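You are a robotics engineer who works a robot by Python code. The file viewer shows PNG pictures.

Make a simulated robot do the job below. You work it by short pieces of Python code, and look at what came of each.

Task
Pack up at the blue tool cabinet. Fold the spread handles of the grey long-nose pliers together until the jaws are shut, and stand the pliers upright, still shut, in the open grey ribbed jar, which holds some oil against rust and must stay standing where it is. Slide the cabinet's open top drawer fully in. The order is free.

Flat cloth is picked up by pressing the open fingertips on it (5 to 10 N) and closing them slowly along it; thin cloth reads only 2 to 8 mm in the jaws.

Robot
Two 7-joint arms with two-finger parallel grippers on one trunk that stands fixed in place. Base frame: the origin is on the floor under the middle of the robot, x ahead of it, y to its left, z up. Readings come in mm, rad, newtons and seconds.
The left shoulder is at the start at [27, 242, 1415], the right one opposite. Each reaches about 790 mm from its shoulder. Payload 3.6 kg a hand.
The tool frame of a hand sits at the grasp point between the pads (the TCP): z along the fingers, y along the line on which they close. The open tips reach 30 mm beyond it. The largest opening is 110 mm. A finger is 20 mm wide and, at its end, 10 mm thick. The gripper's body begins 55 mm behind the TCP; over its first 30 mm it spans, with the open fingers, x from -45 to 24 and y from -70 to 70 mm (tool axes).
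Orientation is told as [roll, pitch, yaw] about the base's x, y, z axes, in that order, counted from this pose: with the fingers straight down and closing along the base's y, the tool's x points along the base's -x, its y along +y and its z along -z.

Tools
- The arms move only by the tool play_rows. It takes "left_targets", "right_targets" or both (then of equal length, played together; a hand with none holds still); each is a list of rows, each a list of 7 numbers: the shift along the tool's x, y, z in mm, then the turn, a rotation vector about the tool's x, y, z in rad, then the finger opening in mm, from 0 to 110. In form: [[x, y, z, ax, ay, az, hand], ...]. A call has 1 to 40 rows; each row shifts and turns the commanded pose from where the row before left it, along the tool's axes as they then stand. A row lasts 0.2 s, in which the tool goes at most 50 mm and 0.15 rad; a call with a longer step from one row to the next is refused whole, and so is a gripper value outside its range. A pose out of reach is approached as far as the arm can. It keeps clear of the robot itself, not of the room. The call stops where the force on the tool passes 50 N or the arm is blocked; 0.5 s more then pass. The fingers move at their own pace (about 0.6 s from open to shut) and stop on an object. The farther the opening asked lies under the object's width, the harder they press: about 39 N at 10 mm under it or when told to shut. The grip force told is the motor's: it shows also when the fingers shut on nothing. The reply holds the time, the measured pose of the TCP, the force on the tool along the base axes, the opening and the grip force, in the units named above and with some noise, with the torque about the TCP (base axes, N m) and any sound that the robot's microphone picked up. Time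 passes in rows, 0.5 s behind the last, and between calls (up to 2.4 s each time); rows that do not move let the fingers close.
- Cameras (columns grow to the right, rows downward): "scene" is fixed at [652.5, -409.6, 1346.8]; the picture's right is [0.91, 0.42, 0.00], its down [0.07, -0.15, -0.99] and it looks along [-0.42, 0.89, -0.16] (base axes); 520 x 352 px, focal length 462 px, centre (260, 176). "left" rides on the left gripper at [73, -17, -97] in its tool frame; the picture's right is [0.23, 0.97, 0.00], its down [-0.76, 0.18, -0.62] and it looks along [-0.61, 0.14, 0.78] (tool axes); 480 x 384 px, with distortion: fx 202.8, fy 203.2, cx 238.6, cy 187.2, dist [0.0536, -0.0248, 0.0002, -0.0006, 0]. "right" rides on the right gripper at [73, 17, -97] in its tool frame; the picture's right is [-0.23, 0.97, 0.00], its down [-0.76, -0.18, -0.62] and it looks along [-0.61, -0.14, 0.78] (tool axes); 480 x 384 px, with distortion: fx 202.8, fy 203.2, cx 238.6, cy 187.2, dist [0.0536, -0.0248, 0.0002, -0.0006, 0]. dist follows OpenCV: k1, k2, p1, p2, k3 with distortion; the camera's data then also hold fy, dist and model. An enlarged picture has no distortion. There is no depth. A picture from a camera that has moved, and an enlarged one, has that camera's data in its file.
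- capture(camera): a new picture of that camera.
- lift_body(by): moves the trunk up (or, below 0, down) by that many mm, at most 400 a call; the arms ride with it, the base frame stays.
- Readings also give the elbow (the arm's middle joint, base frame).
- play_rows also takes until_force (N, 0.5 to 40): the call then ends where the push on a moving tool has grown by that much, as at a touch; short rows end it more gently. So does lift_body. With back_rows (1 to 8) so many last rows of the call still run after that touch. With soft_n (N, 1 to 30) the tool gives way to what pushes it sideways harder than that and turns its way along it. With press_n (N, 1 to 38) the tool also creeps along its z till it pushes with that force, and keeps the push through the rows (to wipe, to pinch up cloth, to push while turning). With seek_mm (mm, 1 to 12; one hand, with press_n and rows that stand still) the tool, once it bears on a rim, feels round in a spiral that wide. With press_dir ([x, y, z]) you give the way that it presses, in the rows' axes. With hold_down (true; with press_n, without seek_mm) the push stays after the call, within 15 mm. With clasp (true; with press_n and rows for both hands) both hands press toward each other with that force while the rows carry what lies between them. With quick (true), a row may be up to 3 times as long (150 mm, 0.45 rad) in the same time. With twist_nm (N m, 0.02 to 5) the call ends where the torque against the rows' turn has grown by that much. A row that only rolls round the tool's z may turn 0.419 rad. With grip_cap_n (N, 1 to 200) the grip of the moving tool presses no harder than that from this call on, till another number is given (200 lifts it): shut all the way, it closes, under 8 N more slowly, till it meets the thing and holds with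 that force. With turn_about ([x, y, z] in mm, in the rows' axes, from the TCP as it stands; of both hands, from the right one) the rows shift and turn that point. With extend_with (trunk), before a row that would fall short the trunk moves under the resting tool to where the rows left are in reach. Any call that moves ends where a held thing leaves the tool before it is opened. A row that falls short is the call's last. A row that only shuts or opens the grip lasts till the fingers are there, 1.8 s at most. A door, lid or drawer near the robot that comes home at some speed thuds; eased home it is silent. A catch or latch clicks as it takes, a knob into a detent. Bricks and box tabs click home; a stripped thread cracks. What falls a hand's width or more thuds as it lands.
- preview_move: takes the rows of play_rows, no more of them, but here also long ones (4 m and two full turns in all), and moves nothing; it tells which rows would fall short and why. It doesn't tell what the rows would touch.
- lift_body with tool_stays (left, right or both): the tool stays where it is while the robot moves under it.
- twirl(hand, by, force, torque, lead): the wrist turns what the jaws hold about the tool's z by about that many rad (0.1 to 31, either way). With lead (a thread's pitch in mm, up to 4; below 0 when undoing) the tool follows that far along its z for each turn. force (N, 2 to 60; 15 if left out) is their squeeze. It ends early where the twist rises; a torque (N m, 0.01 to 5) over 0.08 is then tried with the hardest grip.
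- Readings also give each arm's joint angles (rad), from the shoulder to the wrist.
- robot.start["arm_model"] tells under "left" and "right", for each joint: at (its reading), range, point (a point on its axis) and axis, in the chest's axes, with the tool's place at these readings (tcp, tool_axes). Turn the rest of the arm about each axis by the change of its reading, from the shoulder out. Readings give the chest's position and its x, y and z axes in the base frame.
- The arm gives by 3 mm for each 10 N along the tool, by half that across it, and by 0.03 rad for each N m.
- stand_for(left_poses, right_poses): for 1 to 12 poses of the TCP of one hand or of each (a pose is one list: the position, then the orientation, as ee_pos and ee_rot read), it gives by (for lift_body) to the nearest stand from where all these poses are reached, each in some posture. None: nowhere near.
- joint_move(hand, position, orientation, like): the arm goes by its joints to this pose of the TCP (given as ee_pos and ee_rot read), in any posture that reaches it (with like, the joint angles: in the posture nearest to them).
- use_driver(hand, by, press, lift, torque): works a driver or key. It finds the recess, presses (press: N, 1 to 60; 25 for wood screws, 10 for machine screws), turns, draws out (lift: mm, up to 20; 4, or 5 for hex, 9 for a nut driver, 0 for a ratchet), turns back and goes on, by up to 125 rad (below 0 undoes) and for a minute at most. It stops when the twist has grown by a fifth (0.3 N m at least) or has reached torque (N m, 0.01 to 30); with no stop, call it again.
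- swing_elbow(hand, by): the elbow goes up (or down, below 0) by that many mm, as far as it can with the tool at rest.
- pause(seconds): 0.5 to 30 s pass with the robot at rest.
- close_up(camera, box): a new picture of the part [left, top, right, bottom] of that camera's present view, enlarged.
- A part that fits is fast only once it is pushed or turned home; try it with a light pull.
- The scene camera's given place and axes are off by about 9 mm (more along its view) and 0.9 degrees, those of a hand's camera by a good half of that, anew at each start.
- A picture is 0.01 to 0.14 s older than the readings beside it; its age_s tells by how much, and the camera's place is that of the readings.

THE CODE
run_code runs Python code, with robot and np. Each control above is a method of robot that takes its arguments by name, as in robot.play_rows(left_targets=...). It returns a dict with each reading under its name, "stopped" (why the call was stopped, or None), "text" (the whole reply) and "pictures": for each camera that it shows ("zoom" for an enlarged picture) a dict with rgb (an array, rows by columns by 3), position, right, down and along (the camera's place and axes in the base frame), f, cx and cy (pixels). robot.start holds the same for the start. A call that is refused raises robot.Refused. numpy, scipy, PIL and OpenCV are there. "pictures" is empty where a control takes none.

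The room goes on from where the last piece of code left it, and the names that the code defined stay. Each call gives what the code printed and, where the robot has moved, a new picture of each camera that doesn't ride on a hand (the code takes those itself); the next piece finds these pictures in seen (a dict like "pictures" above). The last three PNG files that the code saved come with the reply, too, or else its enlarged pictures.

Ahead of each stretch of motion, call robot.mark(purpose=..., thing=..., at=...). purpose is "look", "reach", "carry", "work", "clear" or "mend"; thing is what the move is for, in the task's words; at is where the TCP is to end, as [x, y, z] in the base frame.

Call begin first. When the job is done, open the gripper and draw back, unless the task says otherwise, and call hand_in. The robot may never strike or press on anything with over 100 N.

Request:
begin()

```text
The code runs in /workdir/runs/start0.
time: 0.0
left_ee_pos: [386.2, 420.9, 1447.2]
left_ee_rot: [-0.001, 0.001, -0.001]
left_wrist_force: [-1.1, -0.1, 0.7]
left_wrist_torque: [0.01, 0.0, 0.03]
left_opening: 110.0
left_grip_force: 0.0
left_joint angles: [-0.264, 2.192, 0.49, 1.618, 2.861, -2.047, 1.007]
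left_elbow: [104.4, 485.5, 1592.1]
right_ee_pos: [409.4, 43.4, 1418.6]
right_ee_rot: [0.0, 0.0, 0.0]
right_wrist_force: [0.1, 0.0, -0.6]
right_wrist_torque: [0.01, -0.03, 0.02]
right_opening: 109.8
right_grip_force: 0.0
right_joint angles: [2.157, 0.023, -1.71, 1.292, -1.642, 1.977, -2.548]
right_elbow: [290.5, -223.3, 1578.9]
trunk travel left (down, up): [-529.0, 234.0]
chest position: [7.0, 0.5, 1415.0]
chest axes: [[0.9998, -0.0002, -0.0199], [0.0002, 1.0, -0.0002], [0.0199, 0.0002, 0.9998]]
at 0 s; pictures: scene
```

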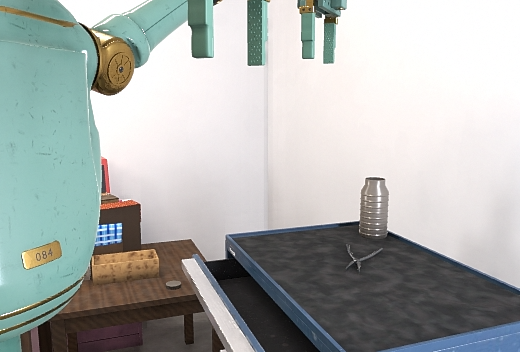

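```python
from PIL import Image
import json
print(robot.start.keys())
print(robot.start['arm_model'])
def sv(p,name,scale=1):
    im=Image.fromarray(np.asarray(p['rgb']).astype('uint8'))
    if scale!=1: im=im.resize((int(im.width*scale),int(im.height*scale)),Image.LANCZOS)
    im.save(name)
P={}
for c in ['scene','left','right']:
    r=robot.capture(camera=c)
    p=r['pictures'][c]; P[c]=p
    print(c,{k:v for k,v in p.items() if k!='rgb'})
    sv(p,c+'.png',2)
```

```text
dict_keys(['stopped', 'text', 'time', 'left_ee_pos', 'left_ee_rot', 'left_wrist_force', 'left_wrist_torque', 'left_opening', 'left_grip_force', 'left_joint angles', 'left_elbow', 'right_ee_pos', 'right_ee_rot', 'right_wrist_force', 'right_wrist_torque', 'right_opening', 'right_grip_force', 'right_joint angles', 'right_elbow', 'trunk travel left (down, up)', 'chest position', 'chest axes', 'pictures', 'arm_model'])
{'left': {'at': [-0.26389, 2.19248, 0.49026, 1.61792, 2.8599, -2.0471, 1.00705], 'range': [[-1.15192, 2.96706], [-0.40143, 2.56563], [-2.56563, 2.56563], [0.03491, 2.51327], [-2.86234, 2.86234], [-2.86234, 2.86234], [-3.00197, 3.00197]], 'point': [[19.5, 173.4, 0.3], [19.5, 241.4, 0.3], [33.7, 317.5, 53.0], [94.6, 487.0, 179.9], [187.2, 481.5, 206.9], [371.9, 420.4, 229.0], [373.1, 420.4, 174.0]], 'axis': [[0.0, -1.0, -0.0002], [0.9655, 0.0001, -0.2606], [-0.1518, -0.8128, -0.5625], [0.2677, 0.514, -0.8149], [-0.9433, 0.3122, -0.113], [-0.7418, -0.4637, 0.4846], [-0.0207, -0.0007, 0.9998]], 'slides': [False, False, False, False, False, False, False], 'tcp': [375.9, 420.5, 39.0], 'tool_axes': [[-0.9998, -0.0008, -0.0207], [-0.0008, 1.0, 0.0007], [0.0207, 0.0007, -0.9998]]}, 'right': {'at': [2.15705, 0.02251, -1.71077, 1.29154, -1.64201, 1.97693, -2.54905], 'range': [[-1.15192, 2.96706], [-0.40143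, 2.56563], [-2.56563, 2.56563], [0.03491, 2.51327], [-2.86234, 2.86234], [-2.86234, 2.86234], [-3.00197, 3.00197]], 'point': [[19.5, -174.0, 0.2], [19.5, -242.0, 0.2], [97.4, -244.1, 52.0], [282.0, -220.2, 169.9], [334.2, -141.7, 191.1], [397.2, 43.5, 201.5], [398.3, 43.5, 146.5]], 'axis': [[0.0, -1.0, -0.0002], [0.5536, 0.0002, -0.8328], [0.8326, -0.0227, 0.5535], [-0.5456, 0.1393, 0.8264], [0.3216, 0.9454, 0.053], [-0.4739, 0.7188, -0.5087], [0.019, 0.0009, -0.9998]], 'slides': [False, False, False, False, False, False, False], 'tcp': [400.8, 43.6, 11.5], 'tool_axes': [[-0.9998, 0.0001, -0.0191], [0.0001, 1.0, 0.0009], [0.019, 0.0009, -0.9998]]}}
scene {'position': array([ 652.5, -409.6, 1346.8]), 'right': array([0.9055, 0.4243, 0.    ]), 'down': array([ 0.0691, -0.1475, -0.9866]), 'along': array([-0.4186,  0.8934, -0.1629]), 'f': 462.4, 'cx': 260.0, 'cy': 176.0, 'age_s': 0.088}
left {'position': array([ 311.3,  404.3, 1545.2]), 'right': array([-2.287e-01,  9.735e-01,  6.000e-04]), 'down': array([0.7607, 0.1783, 0.6241]), 'along': array([ 0.6074,  0.1432, -0.7814]), 'f': 202.8, 'cx': 238.6, 'cy': 187.2, 'fy': 203.2, 'dist': array([ 0.0536, -0.0248,  0.0002, -0.0006,  0.    ]), 'model': 'radial', 'age_s': 0.03}
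right {'position': array([ 338.5,   60.9, 1515.7]), 'right': array([0.2272, 0.9739, 0.001 ]), 'down': array([ 0.7632, -0.1787,  0.621 ]), 'along': array([ 0.6049, -0.1403, -0.7839]), 'f': 202.8, 'cx': 238.6, 'cy': 187.2, 'fy': 203.2, 'dist': array([ 0.0536, -0.0248,  0.0002, -0.0006,  0.    ]), 'model': 'radial', 'age_s': 0.039}
at 0 s; pictures: scene.png, left.png, right.png
```

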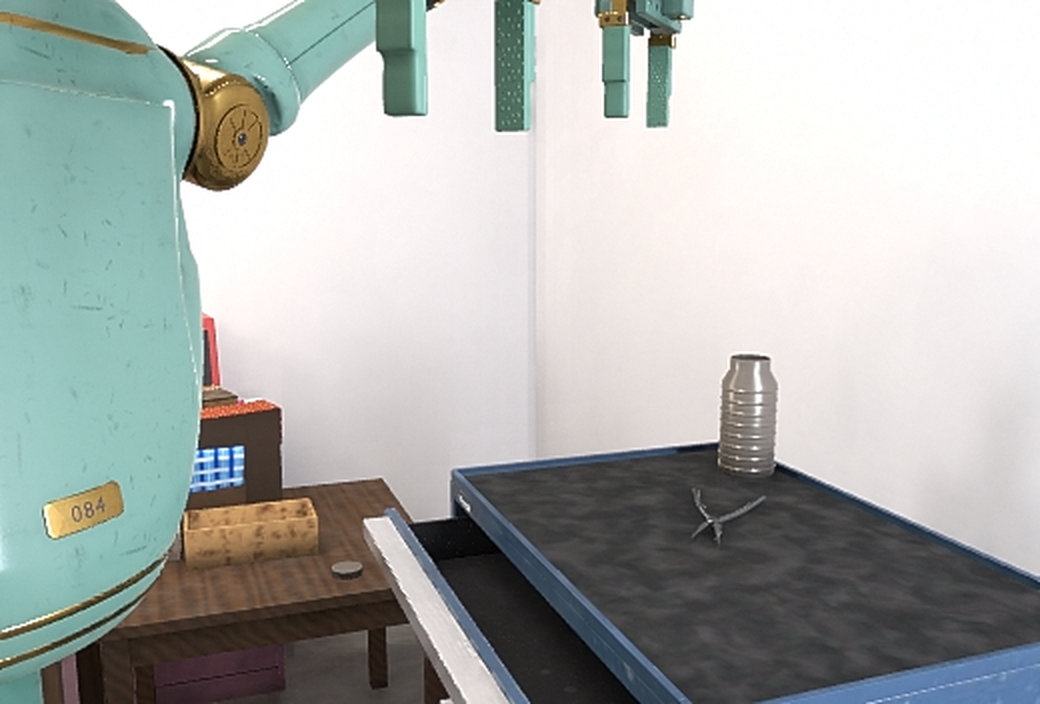

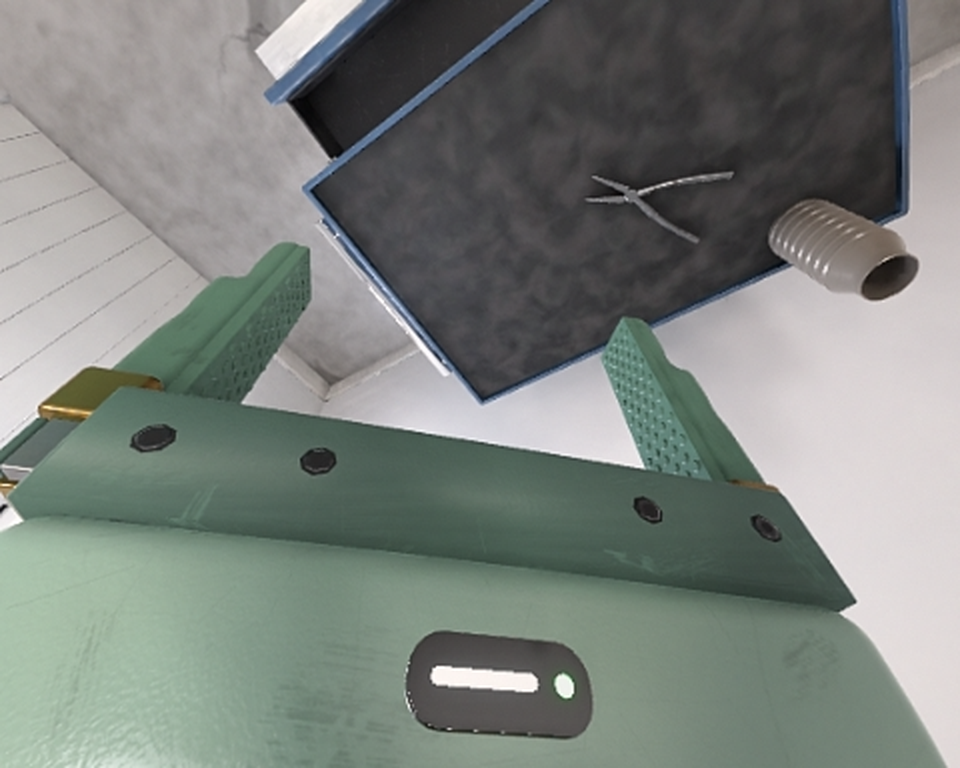

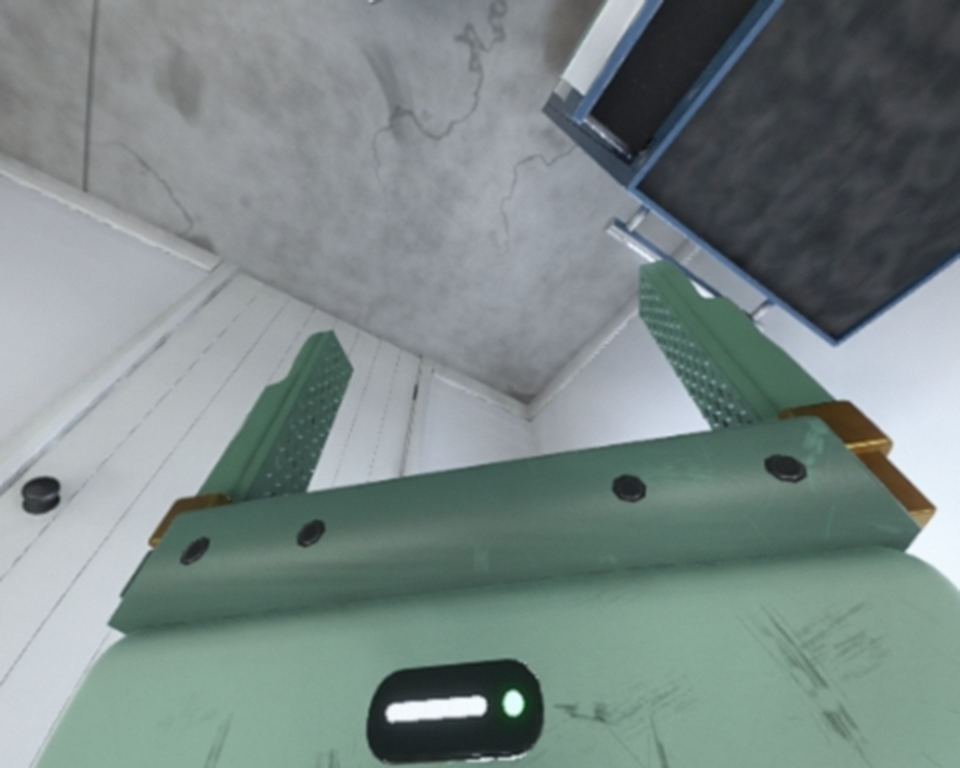

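```python
def zoom(c,box,name,scale=1):
    r=robot.close_up(camera=c,box=box)
    p=r['pictures']['zoom']
    print(name,p['rgb'].shape,{k:v for k,v in p.items() if k!='rgb'})
    sv(p,name+'.png',scale)
    return p
Z={}
Z['s_pl']=zoom('scene',[325,225,405,285],'s_pl',1)
Z['s_jar']=zoom('scene',[325,170,425,245],'s_jar',1)
Z['l_pl']=zoom('left',[280,65,380,140],'l_pl',1)
```

```text
s_pl (352, 520, 3) {'position': array([ 652.5, -409.6, 1346.8]), 'right': array([0.9055, 0.4243, 0.    ]), 'down': array([ 0.0691, -0.1475, -0.9866]), 'along': array([-0.4186,  0.8934, -0.1629]), 'f': 2713.0, 'cx': -356.0, 'cy': -287.5, 'age_s': 0.088}
s_jar (352, 520, 3) {'position': array([ 652.5, -409.6, 1346.8]), 'right': array([0.9055, 0.4243, 0.    ]), 'down': array([ 0.0691, -0.1475, -0.9866]), 'along': array([-0.4186,  0.8934, -0.1629]), 'f': 2170.4, 'cx': -279.7, 'cy': 28.2, 'age_s': 0.088}
l_pl (384, 480, 3) {'position': array([ 311.3,  404.3, 1545.2]), 'right': array([-2.287e-01,  9.735e-01,  6.000e-04]), 'down': array([0.7607, 0.1783, 0.6241]), 'along': array([ 0.6074,  0.1432, -0.7814]), 'f': 994.8, 'cx': -200.0, 'cy': 599.4, 'age_s': 0.03}
at 0 s; pictures: s_pl.png, s_jar.png, l_pl.png
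```

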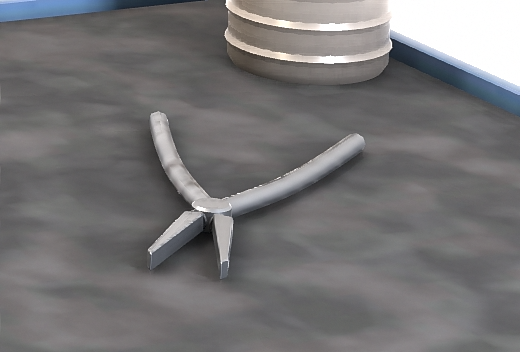

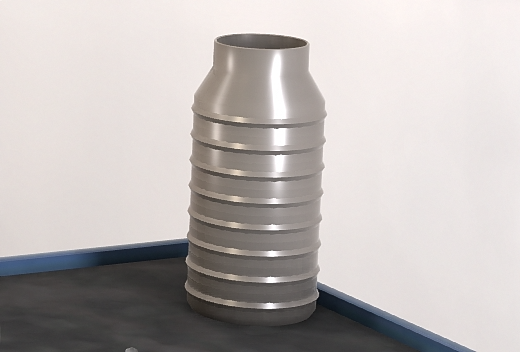

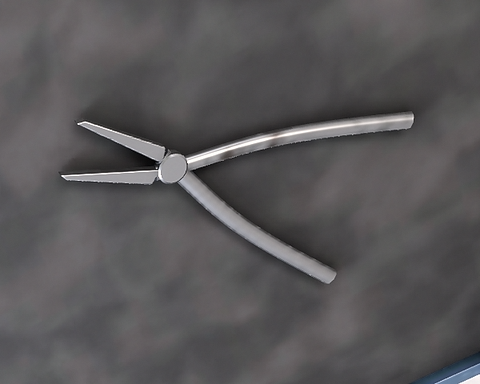

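```python
import cv2
def ray(p,u,v):
    if 'dist' in p and p.get('dist') is not None:
        K=np.array([[p['f'],0,p['cx']],[0,p.get('fy',p['f']),p['cy']],[0,0,1]])
        x,y=cv2.undistortPoints(np.array([[[u,v]]],float),K,np.array(p['dist'],float))[0,0]
    else:
        x=(u-p['cx'])/p['f']; y=(v-p['cy'])/p.get('fy',p['f'])
    d=np.array(p['along'])+x*np.array(p['right'])+y*np.array(p['down'])
    return np.array(p['position'],float),d/np.linalg.norm(d)
def tri(*rs):
    A=np.zeros((3,3));b=np.zeros(3)
    for o,d in rs:
        M=np.eye(3)-np.outer(d,d);A+=M;b+=M@o
    X=np.linalg.solve(A,b)
    return X.round(1),[round(float(np.linalg.norm(np.cross(X-o,d))),1) for o,d in rs]
def onz(r,z):
    o,d=r; return (o+d*(z-o[2])/d[2])
def proj(p,X):
    X=np.array(X,float)-p['position']
    x=X@p['right']/(X@p['along']);y=X@p['down']/(X@p['along'])
    if p.get('dist') is not None:
        k1,k2,p1,p2,k3=p['dist'];r2=x*x+y*y;s=1+k1*r2+k2*r2*r2+k3*r2**3
        x,y=x*s+2*p1*x*y+p2*(r2+2*x*x),y*s+p1*(r2+2*y*y)+2*p2*x*y
    return np.array([p['cx']+p['f']*x,p['cy']+p.get('fy',p['f'])*y])
np.set_printoptions(suppress=True,precision=3,linewidth=150)
for n,a,b in [('pivot',(211,204),(172,168)),('hA',(356,140),(331,277)),('hB',(157,116),(412,121)),('tipA',(150,252),(79,123)),('tipB',(224,263),(62,176))]:
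    print(n,tri(ray(Z['s_pl'],*a),ray(Z['l_pl'],*b)))
Z['l_jar']=zoom('left',[375,85,470,160],'l_jar',2)
Z['l_dr']=zoom('left',[110,0,260,120],'l_dr',2)
Z['s_dr']=zoom('scene',[165,222,357,352],'s_dr',2)
```

```text
pivot (array([415.3, 638.2, 972.4]), [0.6, 0.6])
hA (array([450.7, 759. , 968.1]), [0.8, 0.8])
hB (array([363.9, 753.6, 968.8]), [1.2, 1.2])
tipA (array([405.7, 580. , 970.3]), [0.8, 0.8])
tipB (array([433.7, 582.1, 969.6]), [0.5, 0.5])
l_jar (384, 480, 3) {'position': array([ 311.3,  404.3, 1545.2]), 'right': array([-0.229,  0.974,  0.001]), 'down': array([0.761, 0.178, 0.624]), 'along': array([ 0.607,  0.143, -0.781]), 'f': 1047.0, 'cx': -688.3, 'cy': 517.6, 'age_s': 0.03}
l_dr (384, 480, 3) {'position': array([ 311.3,  404.3, 1545.2]), 'right': array([-0.229,  0.974,  0.001]), 'down': array([0.761, 0.178, 0.624]), 'along': array([ 0.607,  0.143, -0.781]), 'f': 661.3, 'cx': 410.5, 'cy': 595.7, 'age_s': 0.03}
s_dr (352, 520, 3) {'position': array([ 652.5, -409.6, 1346.8]), 'right': array([0.905, 0.424, 0.   ]), 'down': array([ 0.069, -0.147, -0.987]), 'along': array([-0.419,  0.893, -0.163]), 'f': 1252.2, 'cx': 257.3, 'cy': -124.6, 'age_s': 0.088}
at 0 s; pictures: l_jar.png, l_dr.png, s_dr.png
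```

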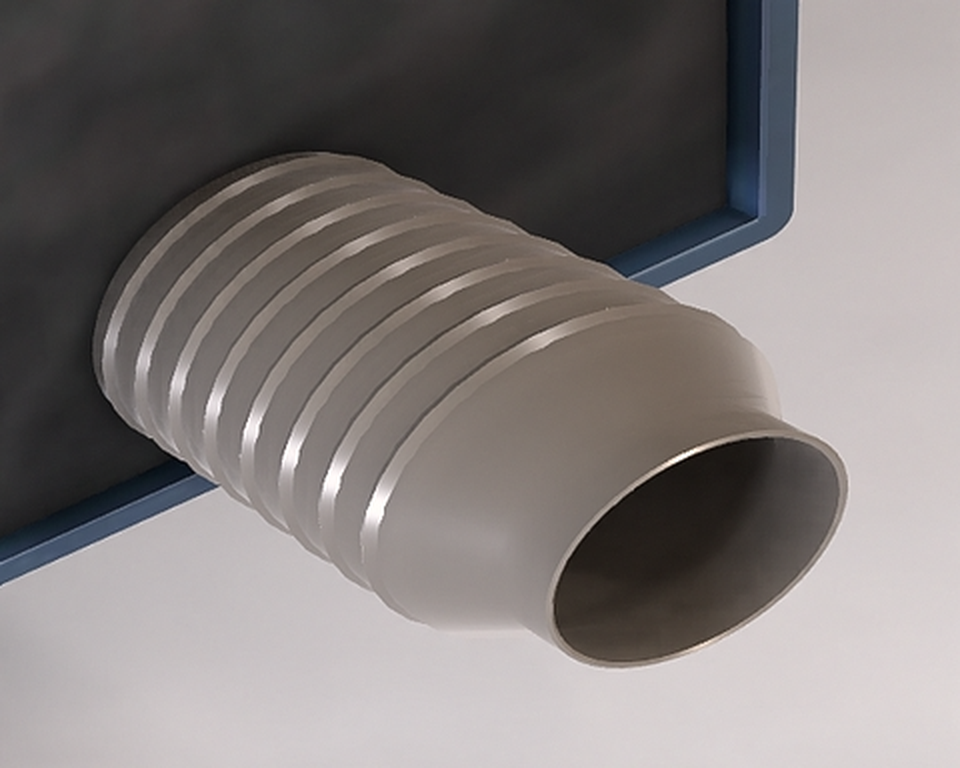

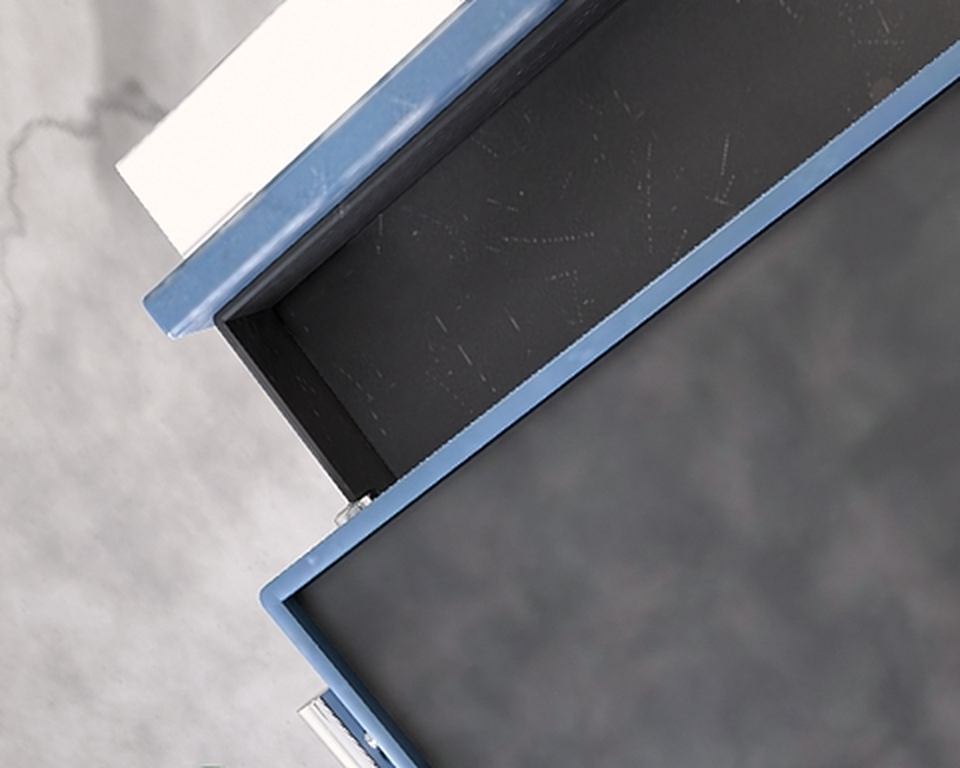

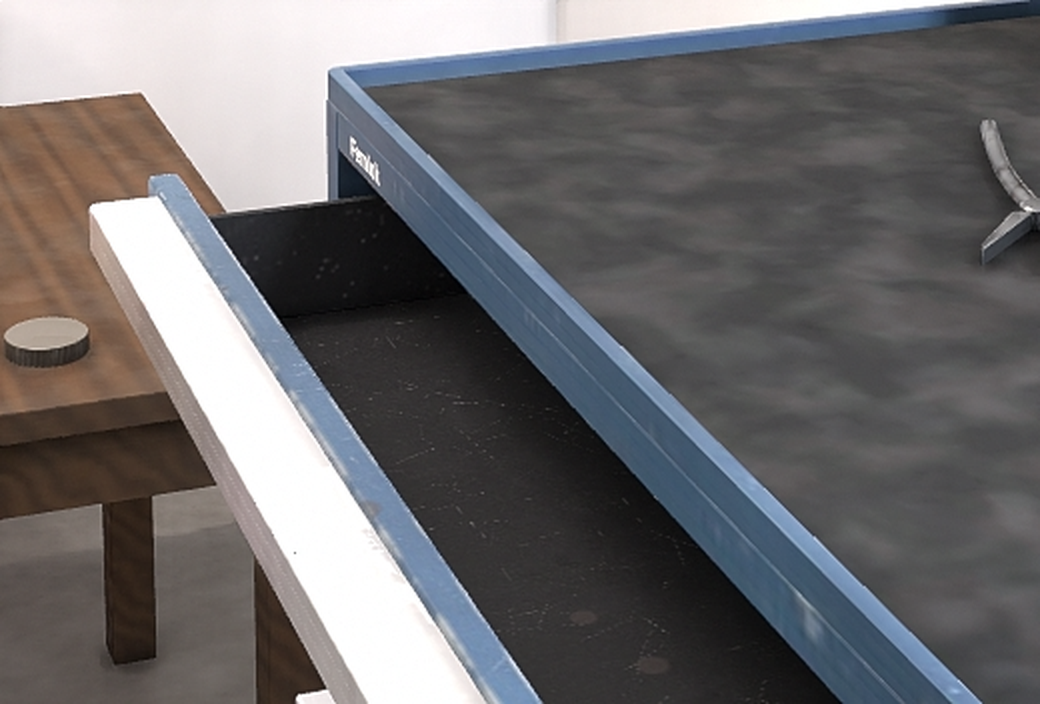

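```python
print('jar mouth',tri(ray(Z['s_jar'],261.5,41),ray(Z['l_jar'],699/2,549/2)))
# corner right-front of cabinet top
print('corner RF',tri(ray(Z['l_dr'],260/2,597/2),ray(P['right'],627/2,186/2)))
print('corner RB',tri(ray(P['left'],482/2,404/2),ray(P['right'],836/2,346/2)))
print('drawer corner R',tri(ray(Z['l_dr'],145/2,302/2),ray(P['right'],575/2,118/2)))
for z in (975,980):
    print(z)
    print('RF',onz(ray(Z['l_dr'],260/2,597/2),z))
    print('RB',onz(ray(P['left'],482/2,404/2),z))
    print('LB',onz(ray(Z['l_jar'],793/2,228/2),z))
    print('LF',onz(ray(Z['s_dr'],330/2,69/2),z))
    print('front edge',onz(ray(Z['s_dr'],960/2,703/2),z), onz(ray(Z['l_dr'],959/2,42/2),z))
for z in (920,930,940):
    print(z)
    print('drawer R',onz(ray(Z['l_dr'],145/2,302/2),z),onz(ray(Z['l_dr'],117/2,167/2),z),onz(ray(Z['l_dr'],283/2,0/2),z))
    print('drawer L',onz(ray(Z['s_dr'],150/2,177/2),z),onz(ray(Z['s_dr'],90/2,205/2),z),onz(ray(Z['s_dr'],364/2,703/2),z))
Z['r_dr']=zoom('right',[260,0,400,112],'r_dr',2)
```

```text
jar mouth (array([ 403.1,  884.9, 1128.1]), [0.1, 0.1])
corner RF (array([511.2, 213.2, 965.5]), [1.9, 1.9])
corner RB (array([837.5, 537.5, 962.1]), [2.4, 2.4])
drawer corner R (array([425.9, 161.4, 930.4]), [5.6, 5.6])
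975
RF [505.924 216.483 975.   ]
RB [822.717 534.233 975.   ]
LB [ 354.403 1008.978  975.   ]
LF [ 37.81  678.226 975.   ]
front edge [492.667 221.183 975.   ] [277.896 442.993 975.   ]
980
RF [504.217 218.13  980.   ]
RB [818.233 533.093 980.   ]
LB [ 354.025 1003.675  980.   ]
LF [ 46.076 663.597 980.   ]
front edge [494.817 212.7   980.   ] [278.189 442.653 980.   ]
920
drawer R [422.014 157.491 920.   ] [380.459 150.743 920.   ] [318.367 211.968 920.   ]
drawer L [-42.491 630.986 920.   ] [-46.186 582.656 920.   ] [298.077 234.392 920.   ]
930
drawer R [420.243 161.439 930.   ] [379.353 154.798 930.   ] [318.254 215.044 930.   ]
drawer L [-26.207 606.605 930.   ] [-29.815 559.407 930.   ] [306.381 219.303 930.   ]
940
drawer R [418.472 165.387 940.   ] [378.247 158.854 940.   ] [318.141 218.12  940.   ]
drawer L [ -9.923 582.223 940.   ] [-13.445 536.158 940.   ] [314.685 204.214 940.   ]
r_dr (384, 480, 3) {'position': array([ 338.5,   60.9, 1515.7]), 'right': array([0.227, 0.974, 0.001]), 'down': array([ 0.763, -0.179,  0.621]), 'along': array([ 0.605, -0.14 , -0.784]), 'f': 712.2, 'cx': -73.8, 'cy': 640.7, 'age_s': 0.039}
at 0 s; pictures: r_dr.png
```

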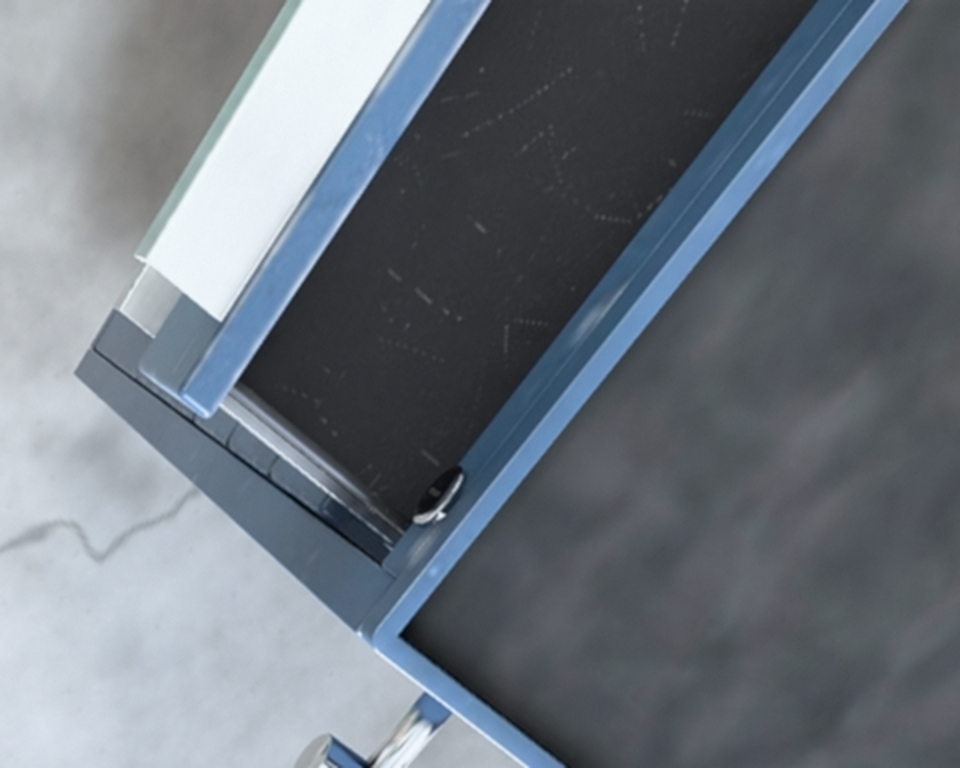

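```python
from scipy.spatial.transform import Rotation as Rot, Slerp
R0=np.diag([-1.,1,-1])
def rpy2R(rpy): return Rot.from_euler('xyz',rpy).as_matrix()@R0
def R2rpy(R): return Rot.from_matrix(R@R0.T).as_euler('xyz')
def pose(p,R): return [float(x) for x in list(p)+list(R2rpy(R))]
print('handle corner',tri(ray(Z['l_dr'],117/2,167/2),ray(Z['r_dr'],147/2,262/2)))
print('drawer corner outer',tri(ray(Z['l_dr'],143/2,302/2),ray(Z['r_dr'],183/2,402/2)))
print('drawer corner inner',tri(ray(Z['l_dr'],170/2,338/2),ray(Z['r_dr'],209/2,418/2)))
print('RF inner',tri(ray(Z['l_dr'],284/2,600/2),ray(Z['r_dr'],399/2,636/2)))
# rectified top view of pliers
def topview(p,z,x0,x1,y0,y1,s=5):
    xs=np.arange(x0,x1,1/s);ys=np.arange(y1,y0,-1/s)
    X,Y=np.meshgrid(xs,ys);W=np.stack([X,Y,np.full_like(X,z)],-1).reshape(-1,3)
    uv=proj(p,W).astype('float32')
    im=cv2.remap(np.ascontiguousarray(p['rgb']).astype('uint8'),uv[0].reshape(X.shape),uv[1].reshape(X.shape),cv2.INTER_CUBIC)
    for x in range(int(np.ceil(x0/10))*10,int(x1),10):
        for y in range(int(np.ceil(y0/10))*10,int(y1),10):
            cv2.circle(im,(int((x-x0)*s),int((y1-y)*s)),1,(255,255,0),-1)
    for x in range(int(np.ceil(x0/20))*20,int(x1),20): cv2.putText(im,str(x),(int((x-x0)*s)-12,12),0,0.4,(255,255,0))
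    for y in range(int(np.ceil(y0/20))*20,int(y1),20): cv2.putText(im,str(y),(0,int((y1-y)*s)+4),0,0.4,(255,255,0))
    return im
Image.fromarray(topview(Z['l_pl'],969,340,480,570,775,4.5)).save('top.png')
def Rzx(z,x):
    z=np.array(z,float);z/=np.linalg.norm(z);x=np.array(x,float);x-=z*(x@z);x/=np.linalg.norm(x)
    return np.stack([x,np.cross(z,x),z],1)
ax=np.array([407.3-415.3,756.3-638.2,0]);ax/=np.linalg.norm(ax);print(ax)
for sgn in (1,-1):
  for a in (0,10,20,30):
    ar=np.radians(a)
    Rg=Rzx(ax*np.sin(ar)+np.array([0,0,-np.cos(ar)]),-ax*sgn)
    pg=np.array([408,745,968])-Rg[:,2]*24
    r=robot.stand_for(left_poses=[pose(pg,Rg)])
    print(sgn,a,r['text'])
```

```text
handle corner (array([384.8, 151.9, 922.8]), [4.7, 4.7])
drawer corner outer (array([426.7, 159.4, 927.3]), [5.7, 5.7])
drawer corner inner (array([435.5, 168.3, 925.8]), [4.3, 4.3])
RF inner (array([512.7, 222.7, 965.8]), [4.4, 4.4])
[-0.068  0.998  0.   ]
1 0 by: None
1 10 by: -300.0
1 20 by: -300.0
1 30 by: -400.0
-1 0 by: None
-1 10 by: -300.0
-1 20 by: -300.0
-1 30 by: -400.0
at 0 s; pictures: scene, top.png
```

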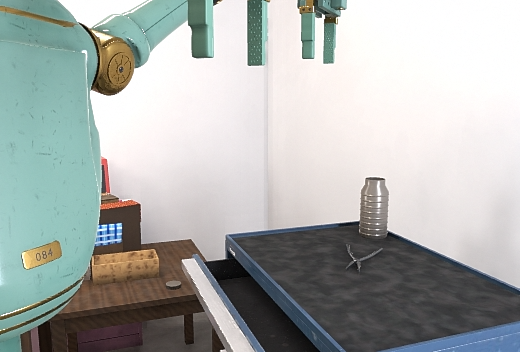

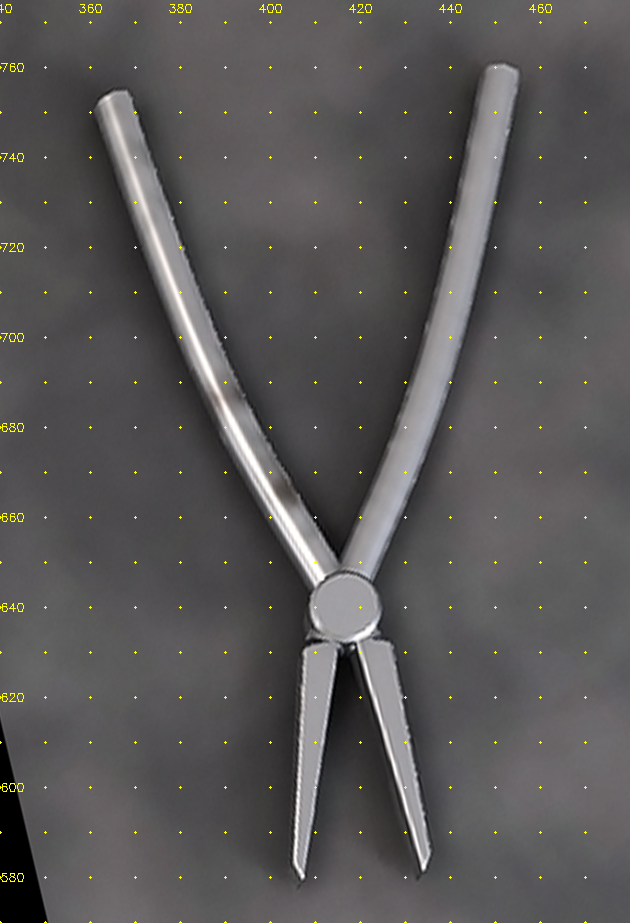

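```python
for yy in (735,745,752):
  for a in (2,4,6,8,10,13):
    ar=np.radians(a)
    Rg=Rzx(ax*np.sin(ar)+np.array([0,0,-np.cos(ar)]),ax)
    pg=np.array([408,yy,968])-Rg[:,2]*25
    r=robot.stand_for(left_poses=[pose(pg,Rg)])
    print(yy,a,r['text'])
for az in (45,60,75,90):
  for h in (1143,1330):
    a=np.radians(8);azr=np.radians(az)
    Rj=Rzx([np.cos(azr)*np.cos(a),np.sin(azr)*np.cos(a),np.sin(a)],[0,0,1])
    pj=np.array([403,885,h])-Rj[:,2]*25
    print('jar',az,h,robot.stand_for(left_poses=[pose(pj,Rj)])['text'])
Z['s_f']=zoom('scene',[180,0,280,72],'s_f',2)
Z['l_f']=zoom('left',[285,150,385,250],'l_f',2)
Z['s_pl2']=zoom('scene',[338,238,390,275],'s_pl2',2)
```

```text
735 2 by: None
735 4 by: None
735 6 by: -300.0
735 8 by: -300.0
735 10 by: -300.0
735 13 by: -300.0
745 2 by: None
745 4 by: None
745 6 by: None
745 8 by: -300.0
745 10 by: -300.0
745 13 by: -300.0
752 2 by: None
752 4 by: None
752 6 by: None
752 8 by: None
752 10 by: -300.0
752 13 by: -300.0
jar 45 1143 by: -300.0
jar 45 1330 by: -100.0
jar 60 1143 by: -300.0
jar 60 1330 by: -100.0
jar 75 1143 by: -400.0
jar 75 1330 by: -200.0
jar 90 1143 by: -400.0
jar 90 1330 by: -200.0
s_f (352, 520, 3) {'position': array([ 652.5, -409.6, 1346.8]), 'right': array([0.905, 0.424, 0.   ]), 'down': array([ 0.069, -0.147, -0.987]), 'along': array([-0.419,  0.893, -0.163]), 'f': 2260.8, 'cx': 406.7, 'cy': 860.4, 'age_s': 0.088}
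l_f (384, 480, 3) {'position': array([ 311.3,  404.3, 1545.2]), 'right': array([-0.229,  0.974,  0.001]), 'down': array([0.761, 0.178, 0.624]), 'along': array([ 0.607,  0.143, -0.781]), 'f': 785.0, 'cx': -127.1, 'cy': 143.0, 'age_s': 0.03}
s_pl2 (352, 520, 3) {'position': array([ 652.5, -409.6, 1346.8]), 'right': array([0.905, 0.424, 0.   ]), 'down': array([ 0.069, -0.147, -0.987]), 'along': array([-0.419,  0.893, -0.163]), 'f': 4399.5, 'cx': -729.4, 'cy': -589.8, 'age_s': 0.088}
at 0 s; pictures: scene, s_f.png, l_f.png, s_pl2.png
```

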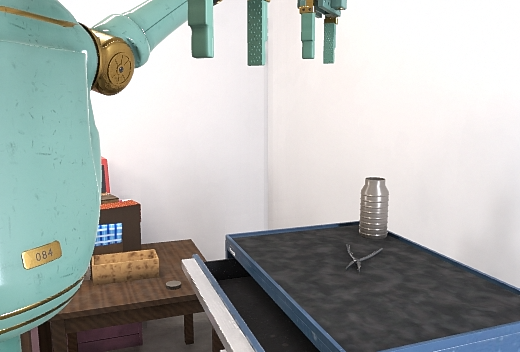

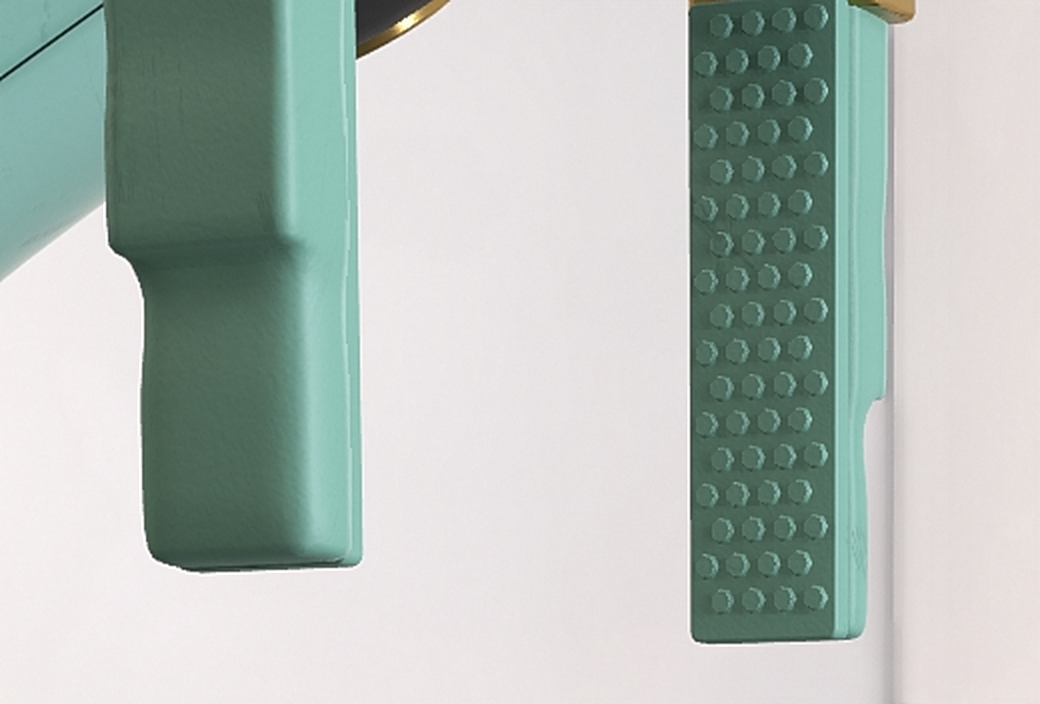

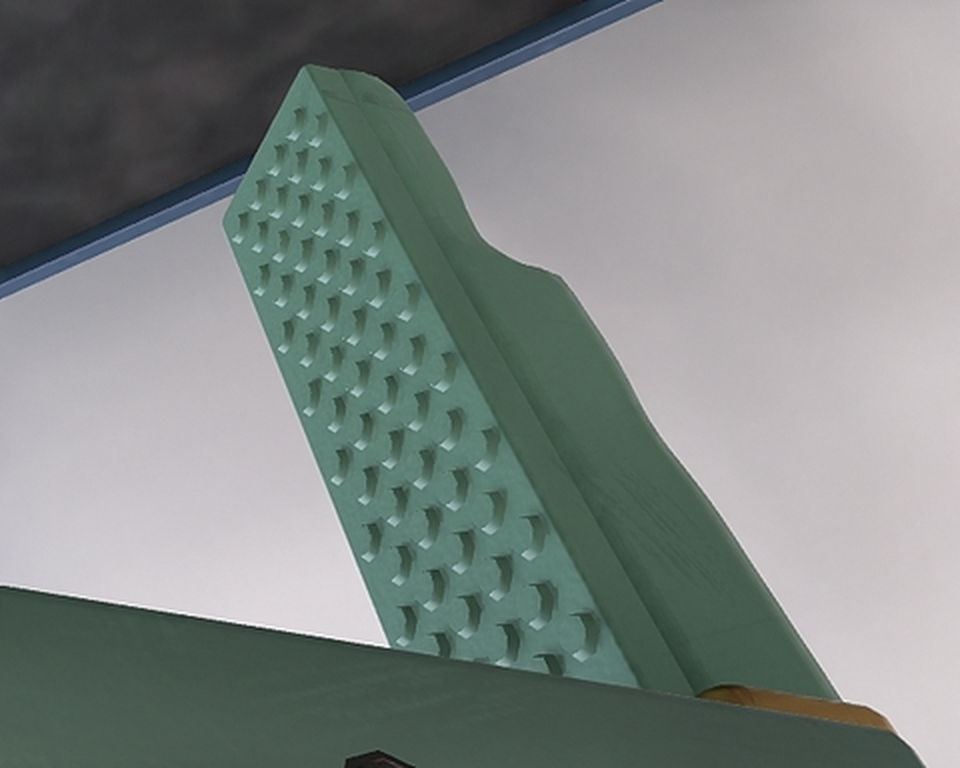

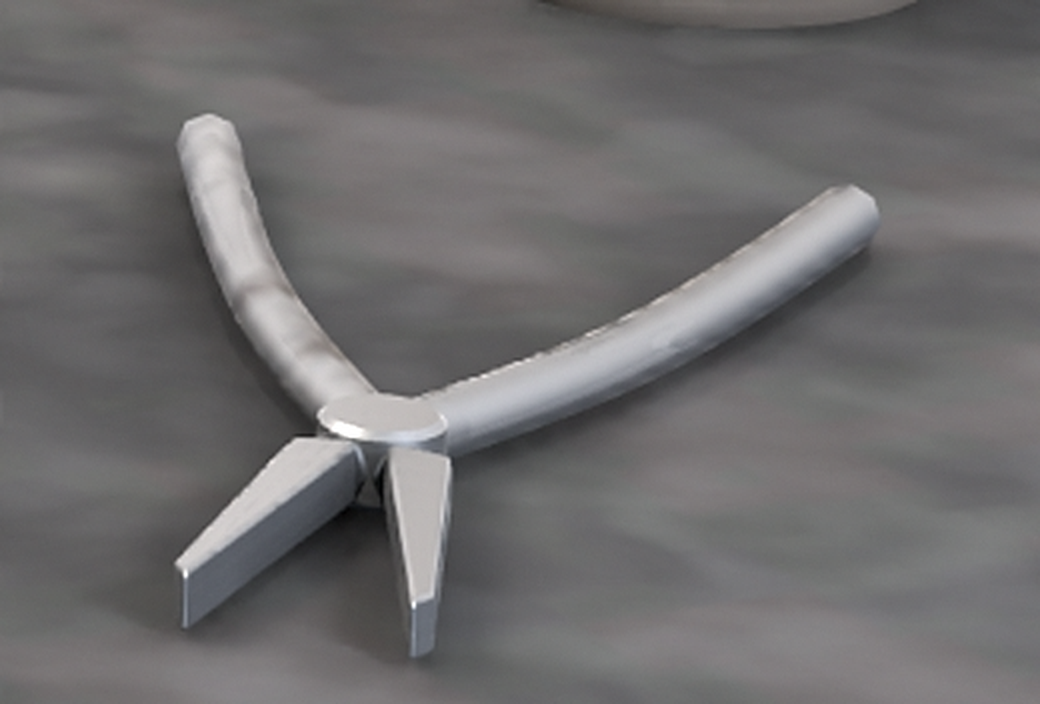

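```python
from scipy.optimize import least_squares
AM=robot.start['arm_model']
def fk(h,q,st,pts=False):
    m=AM[h];R=np.eye(3);t=np.zeros(3);out=[]
    for i in range(7):
        p=np.array(m['point'][i]);a=np.array(m['axis'][i]);a=a/np.linalg.norm(a)
        out.append(R@p+t)
        Ri=Rot.from_rotvec(a*(q[i]-m['at'][i])).as_matrix()
        t=R@(p-Ri@p)+t;R=R@Ri
    C=np.array(st['chest axes']).T;c=np.array(st['chest position'])
    p=C@(R@np.array(m['tcp'])+t)+c;Rt=C@R@np.array(m['tool_axes']).T
    if pts: return p,Rt,[C@o+c for o in out]
    return p,Rt
def ik(h,p,R,q0,st,w=1.0):
    rg=np.array(AM[h]['range']);q0=np.clip(q0,rg[:,0]+1e-4,rg[:,1]-1e-4)
    def f(q):
        pp,RR=fk(h,q,st);return np.r_[pp-p,300*Rot.from_matrix(RR@R.T).as_rotvec(),w*(q-q0)]
    s=least_squares(f,q0,bounds=(rg[:,0],rg[:,1]));return s.x,np.linalg.norm(s.fun[:6])
S=robot.start
for h in('left','right'): print(fk(h,S[h+'_joint angles'],S,True))
U=np.array([1,1,0])/2**.5;V=np.array([-1,1,0])/2**.5;ZZ=np.array([0,0,1.])
a=np.radians(8)
Rg=Rzx(ax*np.sin(a)-ZZ*np.cos(a),ax);pg=np.array([408,745,968])-Rg[:,2]*25
azr=np.radians(60)
Rj=Rzx([np.cos(azr)*np.cos(a),np.sin(azr)*np.cos(a),np.sin(a)],[0,0,1])
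LP=[pose(pg,Rg)]+[pose(np.array([403,885,h])-Rj[:,2]*25,Rj) for h in (1143,1330)]
print(robot.stand_for(left_poses=LP)['text'])
S2={'chest axes':S['chest axes'],'chest position':np.array(S['chest position'])-[0,0,300]}
for v in (-110,-60):
 for tilt in (20,35,50):
  t=np.radians(tilt)
  Rd=Rzx(U*np.sin(t)-ZZ*np.cos(t),-U)
  ps=[U*u+V*v+ZZ*910-Rd[:,2]*30 for u in (345,420,475)]
  print(v,tilt,robot.stand_for(left_poses=LP,right_poses=[pose(p,Rd) for p in ps])['text'])
  q=np.array(S['right_joint angles'])
  for p in ps:
    q,e=ik('right',p,Rd,q,S2);print('   ',q,round(e,1),fk('right',q,S2,True)[2][3])
```

```text
(array([ 383.578,  420.819, 1446.225]), array([[-1.   , -0.001,  0.   ],
       [-0.001,  1.   , -0.001],
       [-0.   , -0.001, -1.   ]]), [array([  26.537,  173.896, 1414.877]), array([  26.55 ,  241.896, 1414.864]), array([  41.807,  318.03 , 1467.219]), array([ 105.247,  487.614, 1592.756]), array([ 198.375,  482.13 , 1617.877]), array([ 383.485,  421.045, 1636.267]), array([ 383.554,  420.95 , 1581.254])])
(array([ 407.834,   44.018, 1418.69 ]), array([[-1.   ,  0.001, -0.001],
       [ 0.001,  1.   ,  0.001],
       [ 0.001,  0.001, -1.   ]]), [array([  26.465, -173.504, 1414.847]), array([  26.452, -241.504, 1414.86 ]), array([ 105.368, -243.655, 1465.096]), array([ 292.286, -219.872, 1579.309]), array([ 344.885, -141.372, 1599.498]), array([ 408.046,   43.836, 1608.723]), array([ 408.042,   43.86 , 1553.712])])
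by: -300.0
-110 20 by: None
    [ 1.815 -0.156 -1.735  1.752 -2.116  1.407 -2.359] 0.0 [ 323.602 -164.556 1177.811]
    [ 1.767 -0.307 -1.736  1.362 -2.035  1.389 -2.605] 0.0 [ 311.527 -119.88  1160.925]
    [ 1.593 -0.401 -1.572  1.077 -2.244  1.527 -2.864] 11.9 [ 302.278  -92.833 1115.708]
-110 35 by: None
    [ 1.739 -0.084 -1.752  1.973 -2.536  1.415 -2.101] 0.0 [ 332.281 -186.802 1155.591]
    [ 1.691 -0.197 -1.73   1.634 -2.43   1.314 -2.292] 0.0 [ 325.73  -152.261 1140.383]
    [ 1.648 -0.313 -1.71   1.334 -2.342  1.248 -2.465] 0.0 [ 314.14  -117.987 1127.592]
-110 50 by: None
    [ 1.981 -0.17  -2.02   2.124 -2.862  1.243 -1.494] 0.1 [ 311.428 -162.774 1218.642]
    [ 1.917 -0.236 -2.008  1.813 -2.707  1.056 -1.634] 0.0 [ 311.842 -142.87  1198.553]
    [ 1.861 -0.314 -2.004  1.551 -2.565  0.927 -1.772] 0.0 [ 307.746 -119.966 1180.309]
-60 20 by: None
    [ 1.83  -0.294 -1.72   1.695 -2.115  1.428 -2.287] 0.0 [ 309.472 -123.703 1179.703]
    [ 1.598 -0.401 -1.572  1.325 -2.334  1.622 -2.655] 4.4 [ 302.27   -92.833 1117.025]
    [ 1.585 -0.401 -1.571  1.2   -2.281  1.508 -2.732] 38.0 [ 302.276  -92.833 1113.499]
-60 35 by: None
    [ 1.766 -0.238 -1.746  1.915 -2.532  1.453 -2.025] 0.0 [ 319.218 -140.207 1161.864]
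    [ 1.711 -0.333 -1.734  1.575 -2.432  1.345 -2.227] 0.0 [ 310.456 -112.513 1144.625]
    [ 1.495 -0.401 -1.572  1.31  -2.588  1.443 -2.544] 6.8 [ 301.035  -92.833 1088.681]
-60 50 by: None
    [ 1.907 -0.289 -1.929  2.063 -2.862  1.397 -1.587] 0.0 [ 306.425 -126.415 1195.798]
    [ 1.834 -0.337 -1.919  1.756 -2.737  1.21  -1.736] 0.0 [ 305.815 -112.514 1174.015]
    [ 1.756 -0.401 -1.898  1.491 -2.636  1.096 -1.893] 0.0 [ 300.62   -94.245 1151.317]
at 0 s; pictures: scene
```

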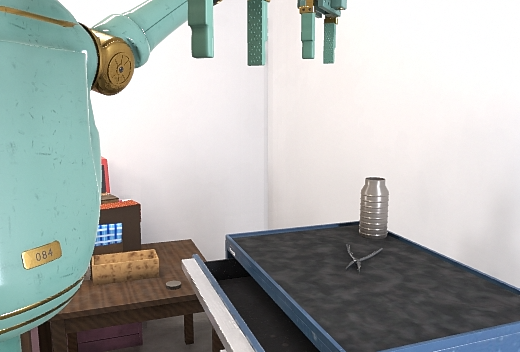

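```python
def path(p0,R0_,p1,R1,n):
    sl=Slerp([0,1],Rot.from_matrix([R0_,R1]))
    return [(np.array(p0)+(np.array(p1)-np.array(p0))*s,sl(s).as_matrix()) for s in np.linspace(0,1,n+1)[1:]]
def simq(h,q,poses,st,verbose=False):
    em=0
    for p,R in poses:
        q,e=ik(h,p,R,q,st);em=max(em,e)
        if verbose: print('   ',q,round(e,1),fk(h,q,st,True)[2][3].round())
    return q,em
for name,xd in (('cam -u',-U),('cam +v',V),('cam +u',U)):
 for v in (-40,40,125):
  for tilt in (15,):
    t=np.radians(tilt)
    Rd=Rzx(U*np.sin(t)-ZZ*np.cos(t),xd)
    ps=[U*u+V*v+ZZ*905-Rd[:,2]*30 for u in (345,475)]
    print(name,v,tilt,robot.stand_for(left_poses=LP+[pose(p,Rd) for p in ps])['text'])
    q=np.array(S['left_joint angles']);cur=fk('left',q,S2)
    for p,R in [(ps[0],Rd),(ps[1],Rd),(pg+[0,-20,60],Rg),(pg,Rg),(np.array([403,885,1330])-Rj[:,2]*25,Rj),(np.array([403,885,1143])-Rj[:,2]*25,Rj)]:
        q,e=simq('left',q,path(*cur,p,R,8),S2);cur=(p,R)
        print('   ',q,round(e,1),fk('left',q,S2,True)[2][3].round())
```

```text
cam -u -40 15 by: None
    [-0.752  2.566  0.75   2.513  1.972 -1.292  2.827] 22.1 [ 232.  395. 1295.]
    [-0.785  2.16   0.681  2.303  1.908 -1.482  2.411] 15.4 [ 178.  491. 1229.]
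    [-1.152  2.218  0.967  0.198  2.459 -2.028 -1.609] 3.5 [ 224.  476. 1180.]
    [-1.152  2.185  0.395  0.324  2.862 -1.736 -1.743] 9.4 [ 211.  490. 1164.]
    [-0.128  2.066 -0.092  0.92   0.563 -0.507 -1.391] 0.0 [  77.  518. 1255.]
    [ 0.204  1.678 -0.361  1.172 -0.027 -0.768 -0.985] 0.0 [  49.  553. 1143.]
cam -u 40 15 by: None
    [-1.008  2.123  1.008  2.513  2.147 -1.791  2.774] 78.5 [ 193.  495. 1197.]
    [-0.883  1.696  0.882  2.468  1.947 -1.884  2.394] 69.1 [  86.  549. 1138.]
    [-1.152  2.217  0.972  0.2    2.454 -2.029 -1.608] 3.5 [ 224.  476. 1180.]
    [-1.152  2.185  0.395  0.324  2.862 -1.736 -1.743] 9.4 [ 211.  490. 1164.]
    [-0.128  2.066 -0.092  0.92   0.563 -0.507 -1.391] 0.0 [  77.  518. 1255.]
    [ 0.204  1.678 -0.361  1.172 -0.027 -0.768 -0.985] 0.0 [  49.  553. 1143.]
cam -u 125 15 by: None
    [ 1.127  1.688 -1.067  2.513  2.229 -1.973  2.278] 118.5 [  23.  555. 1132.]
    [ 1.307  1.839 -1.312  2.513  1.914 -1.787  2.045] 105.2 [ -24.  550. 1138.]
    [ 1.873  0.936 -1.321  0.198  1.764 -2.143 -1.557] 3.5 [ 224.  476. 1180.]
    [ 1.729  0.974 -1.354  0.194  1.791 -1.956 -1.667] 8.3 [ 223.  484. 1149.]
    [ 2.049  1.39  -1.377  0.921  0.464 -0.709 -2.199] 0.0 [ 100.  544. 1157.]
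    [ 1.696  1.6   -1.678  1.172 -0.053 -0.736 -1.183] 0.0 [  47.  555. 1114.]
cam +v -40 15 by: None
    [-0.922  2.443  0.931  2.513  2.017 -1.536  1.349] 22.1 [ 242.  425. 1250.]
    [-0.998  2.056  0.945  2.303  1.938 -1.688  0.904] 15.4 [ 177.  507. 1188.]
    [-1.152  2.217  0.973  0.2    2.454 -2.029 -1.608] 3.5 [ 224.  476. 1180.]
    [-1.152  2.185  0.395  0.324  2.862 -1.736 -1.743] 9.4 [ 211.  490. 1164.]
    [-0.128  2.066 -0.092  0.92   0.563 -0.507 -1.391] 0.0 [  77.  518. 1255.]
    [ 0.204  1.678 -0.361  1.172 -0.027 -0.768 -0.985] 0.0 [  49.  553. 1143.]
cam +v 40 15 by: None
    [-1.152  2.085  1.168  2.513  2.186 -1.913  1.263] 78.5 [ 194.  500. 1173.]
    [-0.883  1.696  0.883  2.468  1.947 -1.884  0.823] 69.1 [  86.  549. 1138.]
    [-1.152  2.217  0.971  0.2    2.456 -2.028 -1.608] 3.5 [ 224.  476. 1180.]
    [-1.152  2.185  0.395  0.324  2.862 -1.736 -1.743] 9.4 [ 211.  490. 1164.]
    [-0.128  2.066 -0.092  0.92   0.563 -0.507 -1.391] 0.0 [  77.  518. 1255.]
    [ 0.204  1.678 -0.361  1.172 -0.027 -0.768 -0.985] 0.0 [  49.  553. 1143.]
cam +v 125 15 by: None
    [-0.101  1.205  0.367  2.513  2.771 -2.862  1.337] 118.5 [  41.  537. 1010.]
    [-0.321  1.048  0.64   2.513  2.478 -2.862  1.034] 105.2 [  2. 521. 974.]
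    [ 1.808  0.915 -0.807  0.2    1.329 -2.198 -1.557] 3.5 [ 224.  476. 1179.]
    [ 1.661  0.953 -0.817  0.194  1.34  -2.011 -1.668] 8.3 [ 223.  484. 1149.]
    [ 1.715  1.359 -0.897  0.921  0.426 -0.733 -2.321] 0.0 [ 111.  542. 1144.]
    [ 1.248  1.602 -1.252  1.172 -0.05  -0.74  -1.158] 0.0 [  47.  555. 1117.]
cam +u -40 15 by: None
    [-1.152  2.346  1.173  2.513  2.088 -1.81  -0.11 ] 22.0 [ 250.  446. 1197.]
    [-1.152  2.015  1.126  2.303  1.959 -1.802 -0.629] 15.4 [ 177.  512. 1165.]
    [-1.152  2.217  0.975  0.201  2.452 -2.029 -1.607] 3.5 [ 224.  476. 1180.]
    [-1.152  2.185  0.395  0.324  2.862 -1.736 -1.743] 9.4 [ 211.  490. 1164.]
    [-0.128  2.066 -0.092  0.92   0.563 -0.507 -1.391] 0.0 [  77.  518. 1255.]
    [ 0.204  1.678 -0.361  1.172 -0.027 -0.768 -0.985] 0.0 [  49.  553. 1143.]
cam +u 40 15 by: None
    [-1.152  2.085  1.168  2.513  2.186 -1.913 -0.308] 78.5 [ 194.  500. 1173.]
    [-0.883  1.696  0.882  2.468  1.947 -1.884 -0.748] 69.1 [  86.  549. 1138.]
    [-1.152  2.218  0.969  0.199  2.457 -2.028 -1.609] 3.5 [ 224.  476. 1180.]
    [-1.152  2.185  0.395  0.324  2.862 -1.736 -1.743] 9.4 [ 211.  490. 1164.]
    [-0.128  2.066 -0.092  0.92   0.563 -0.507 -1.391] 0.0 [  77.  518. 1255.]
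    [ 0.204  1.678 -0.361  1.172 -0.027 -0.768 -0.985] 0.0 [  49.  553. 1143.]
cam +u 125 15 by: None
    [-0.101  1.205  0.367  2.513  2.771 -2.862 -0.234] 118.5 [  41.  537. 1010.]
    [-0.321  1.048  0.64   2.513  2.478 -2.862 -0.537] 105.2 [  2. 521. 974.]
    [ 1.808  0.915 -0.798  0.2    1.321 -2.199 -1.557] 3.5 [ 224.  476. 1179.]
    [ 1.66   0.953 -0.807  0.194  1.331 -2.012 -1.668] 8.3 [ 223.  484. 1149.]
    [ 1.709  1.358 -0.888  0.921  0.425 -0.733 -2.324] 0.0 [ 112.  542. 1144.]
    [ 1.239  1.602 -1.244  1.172 -0.05  -0.74  -1.158] 0.0 [  47.  555. 1118.]
at 0 s; pictures: scene
```

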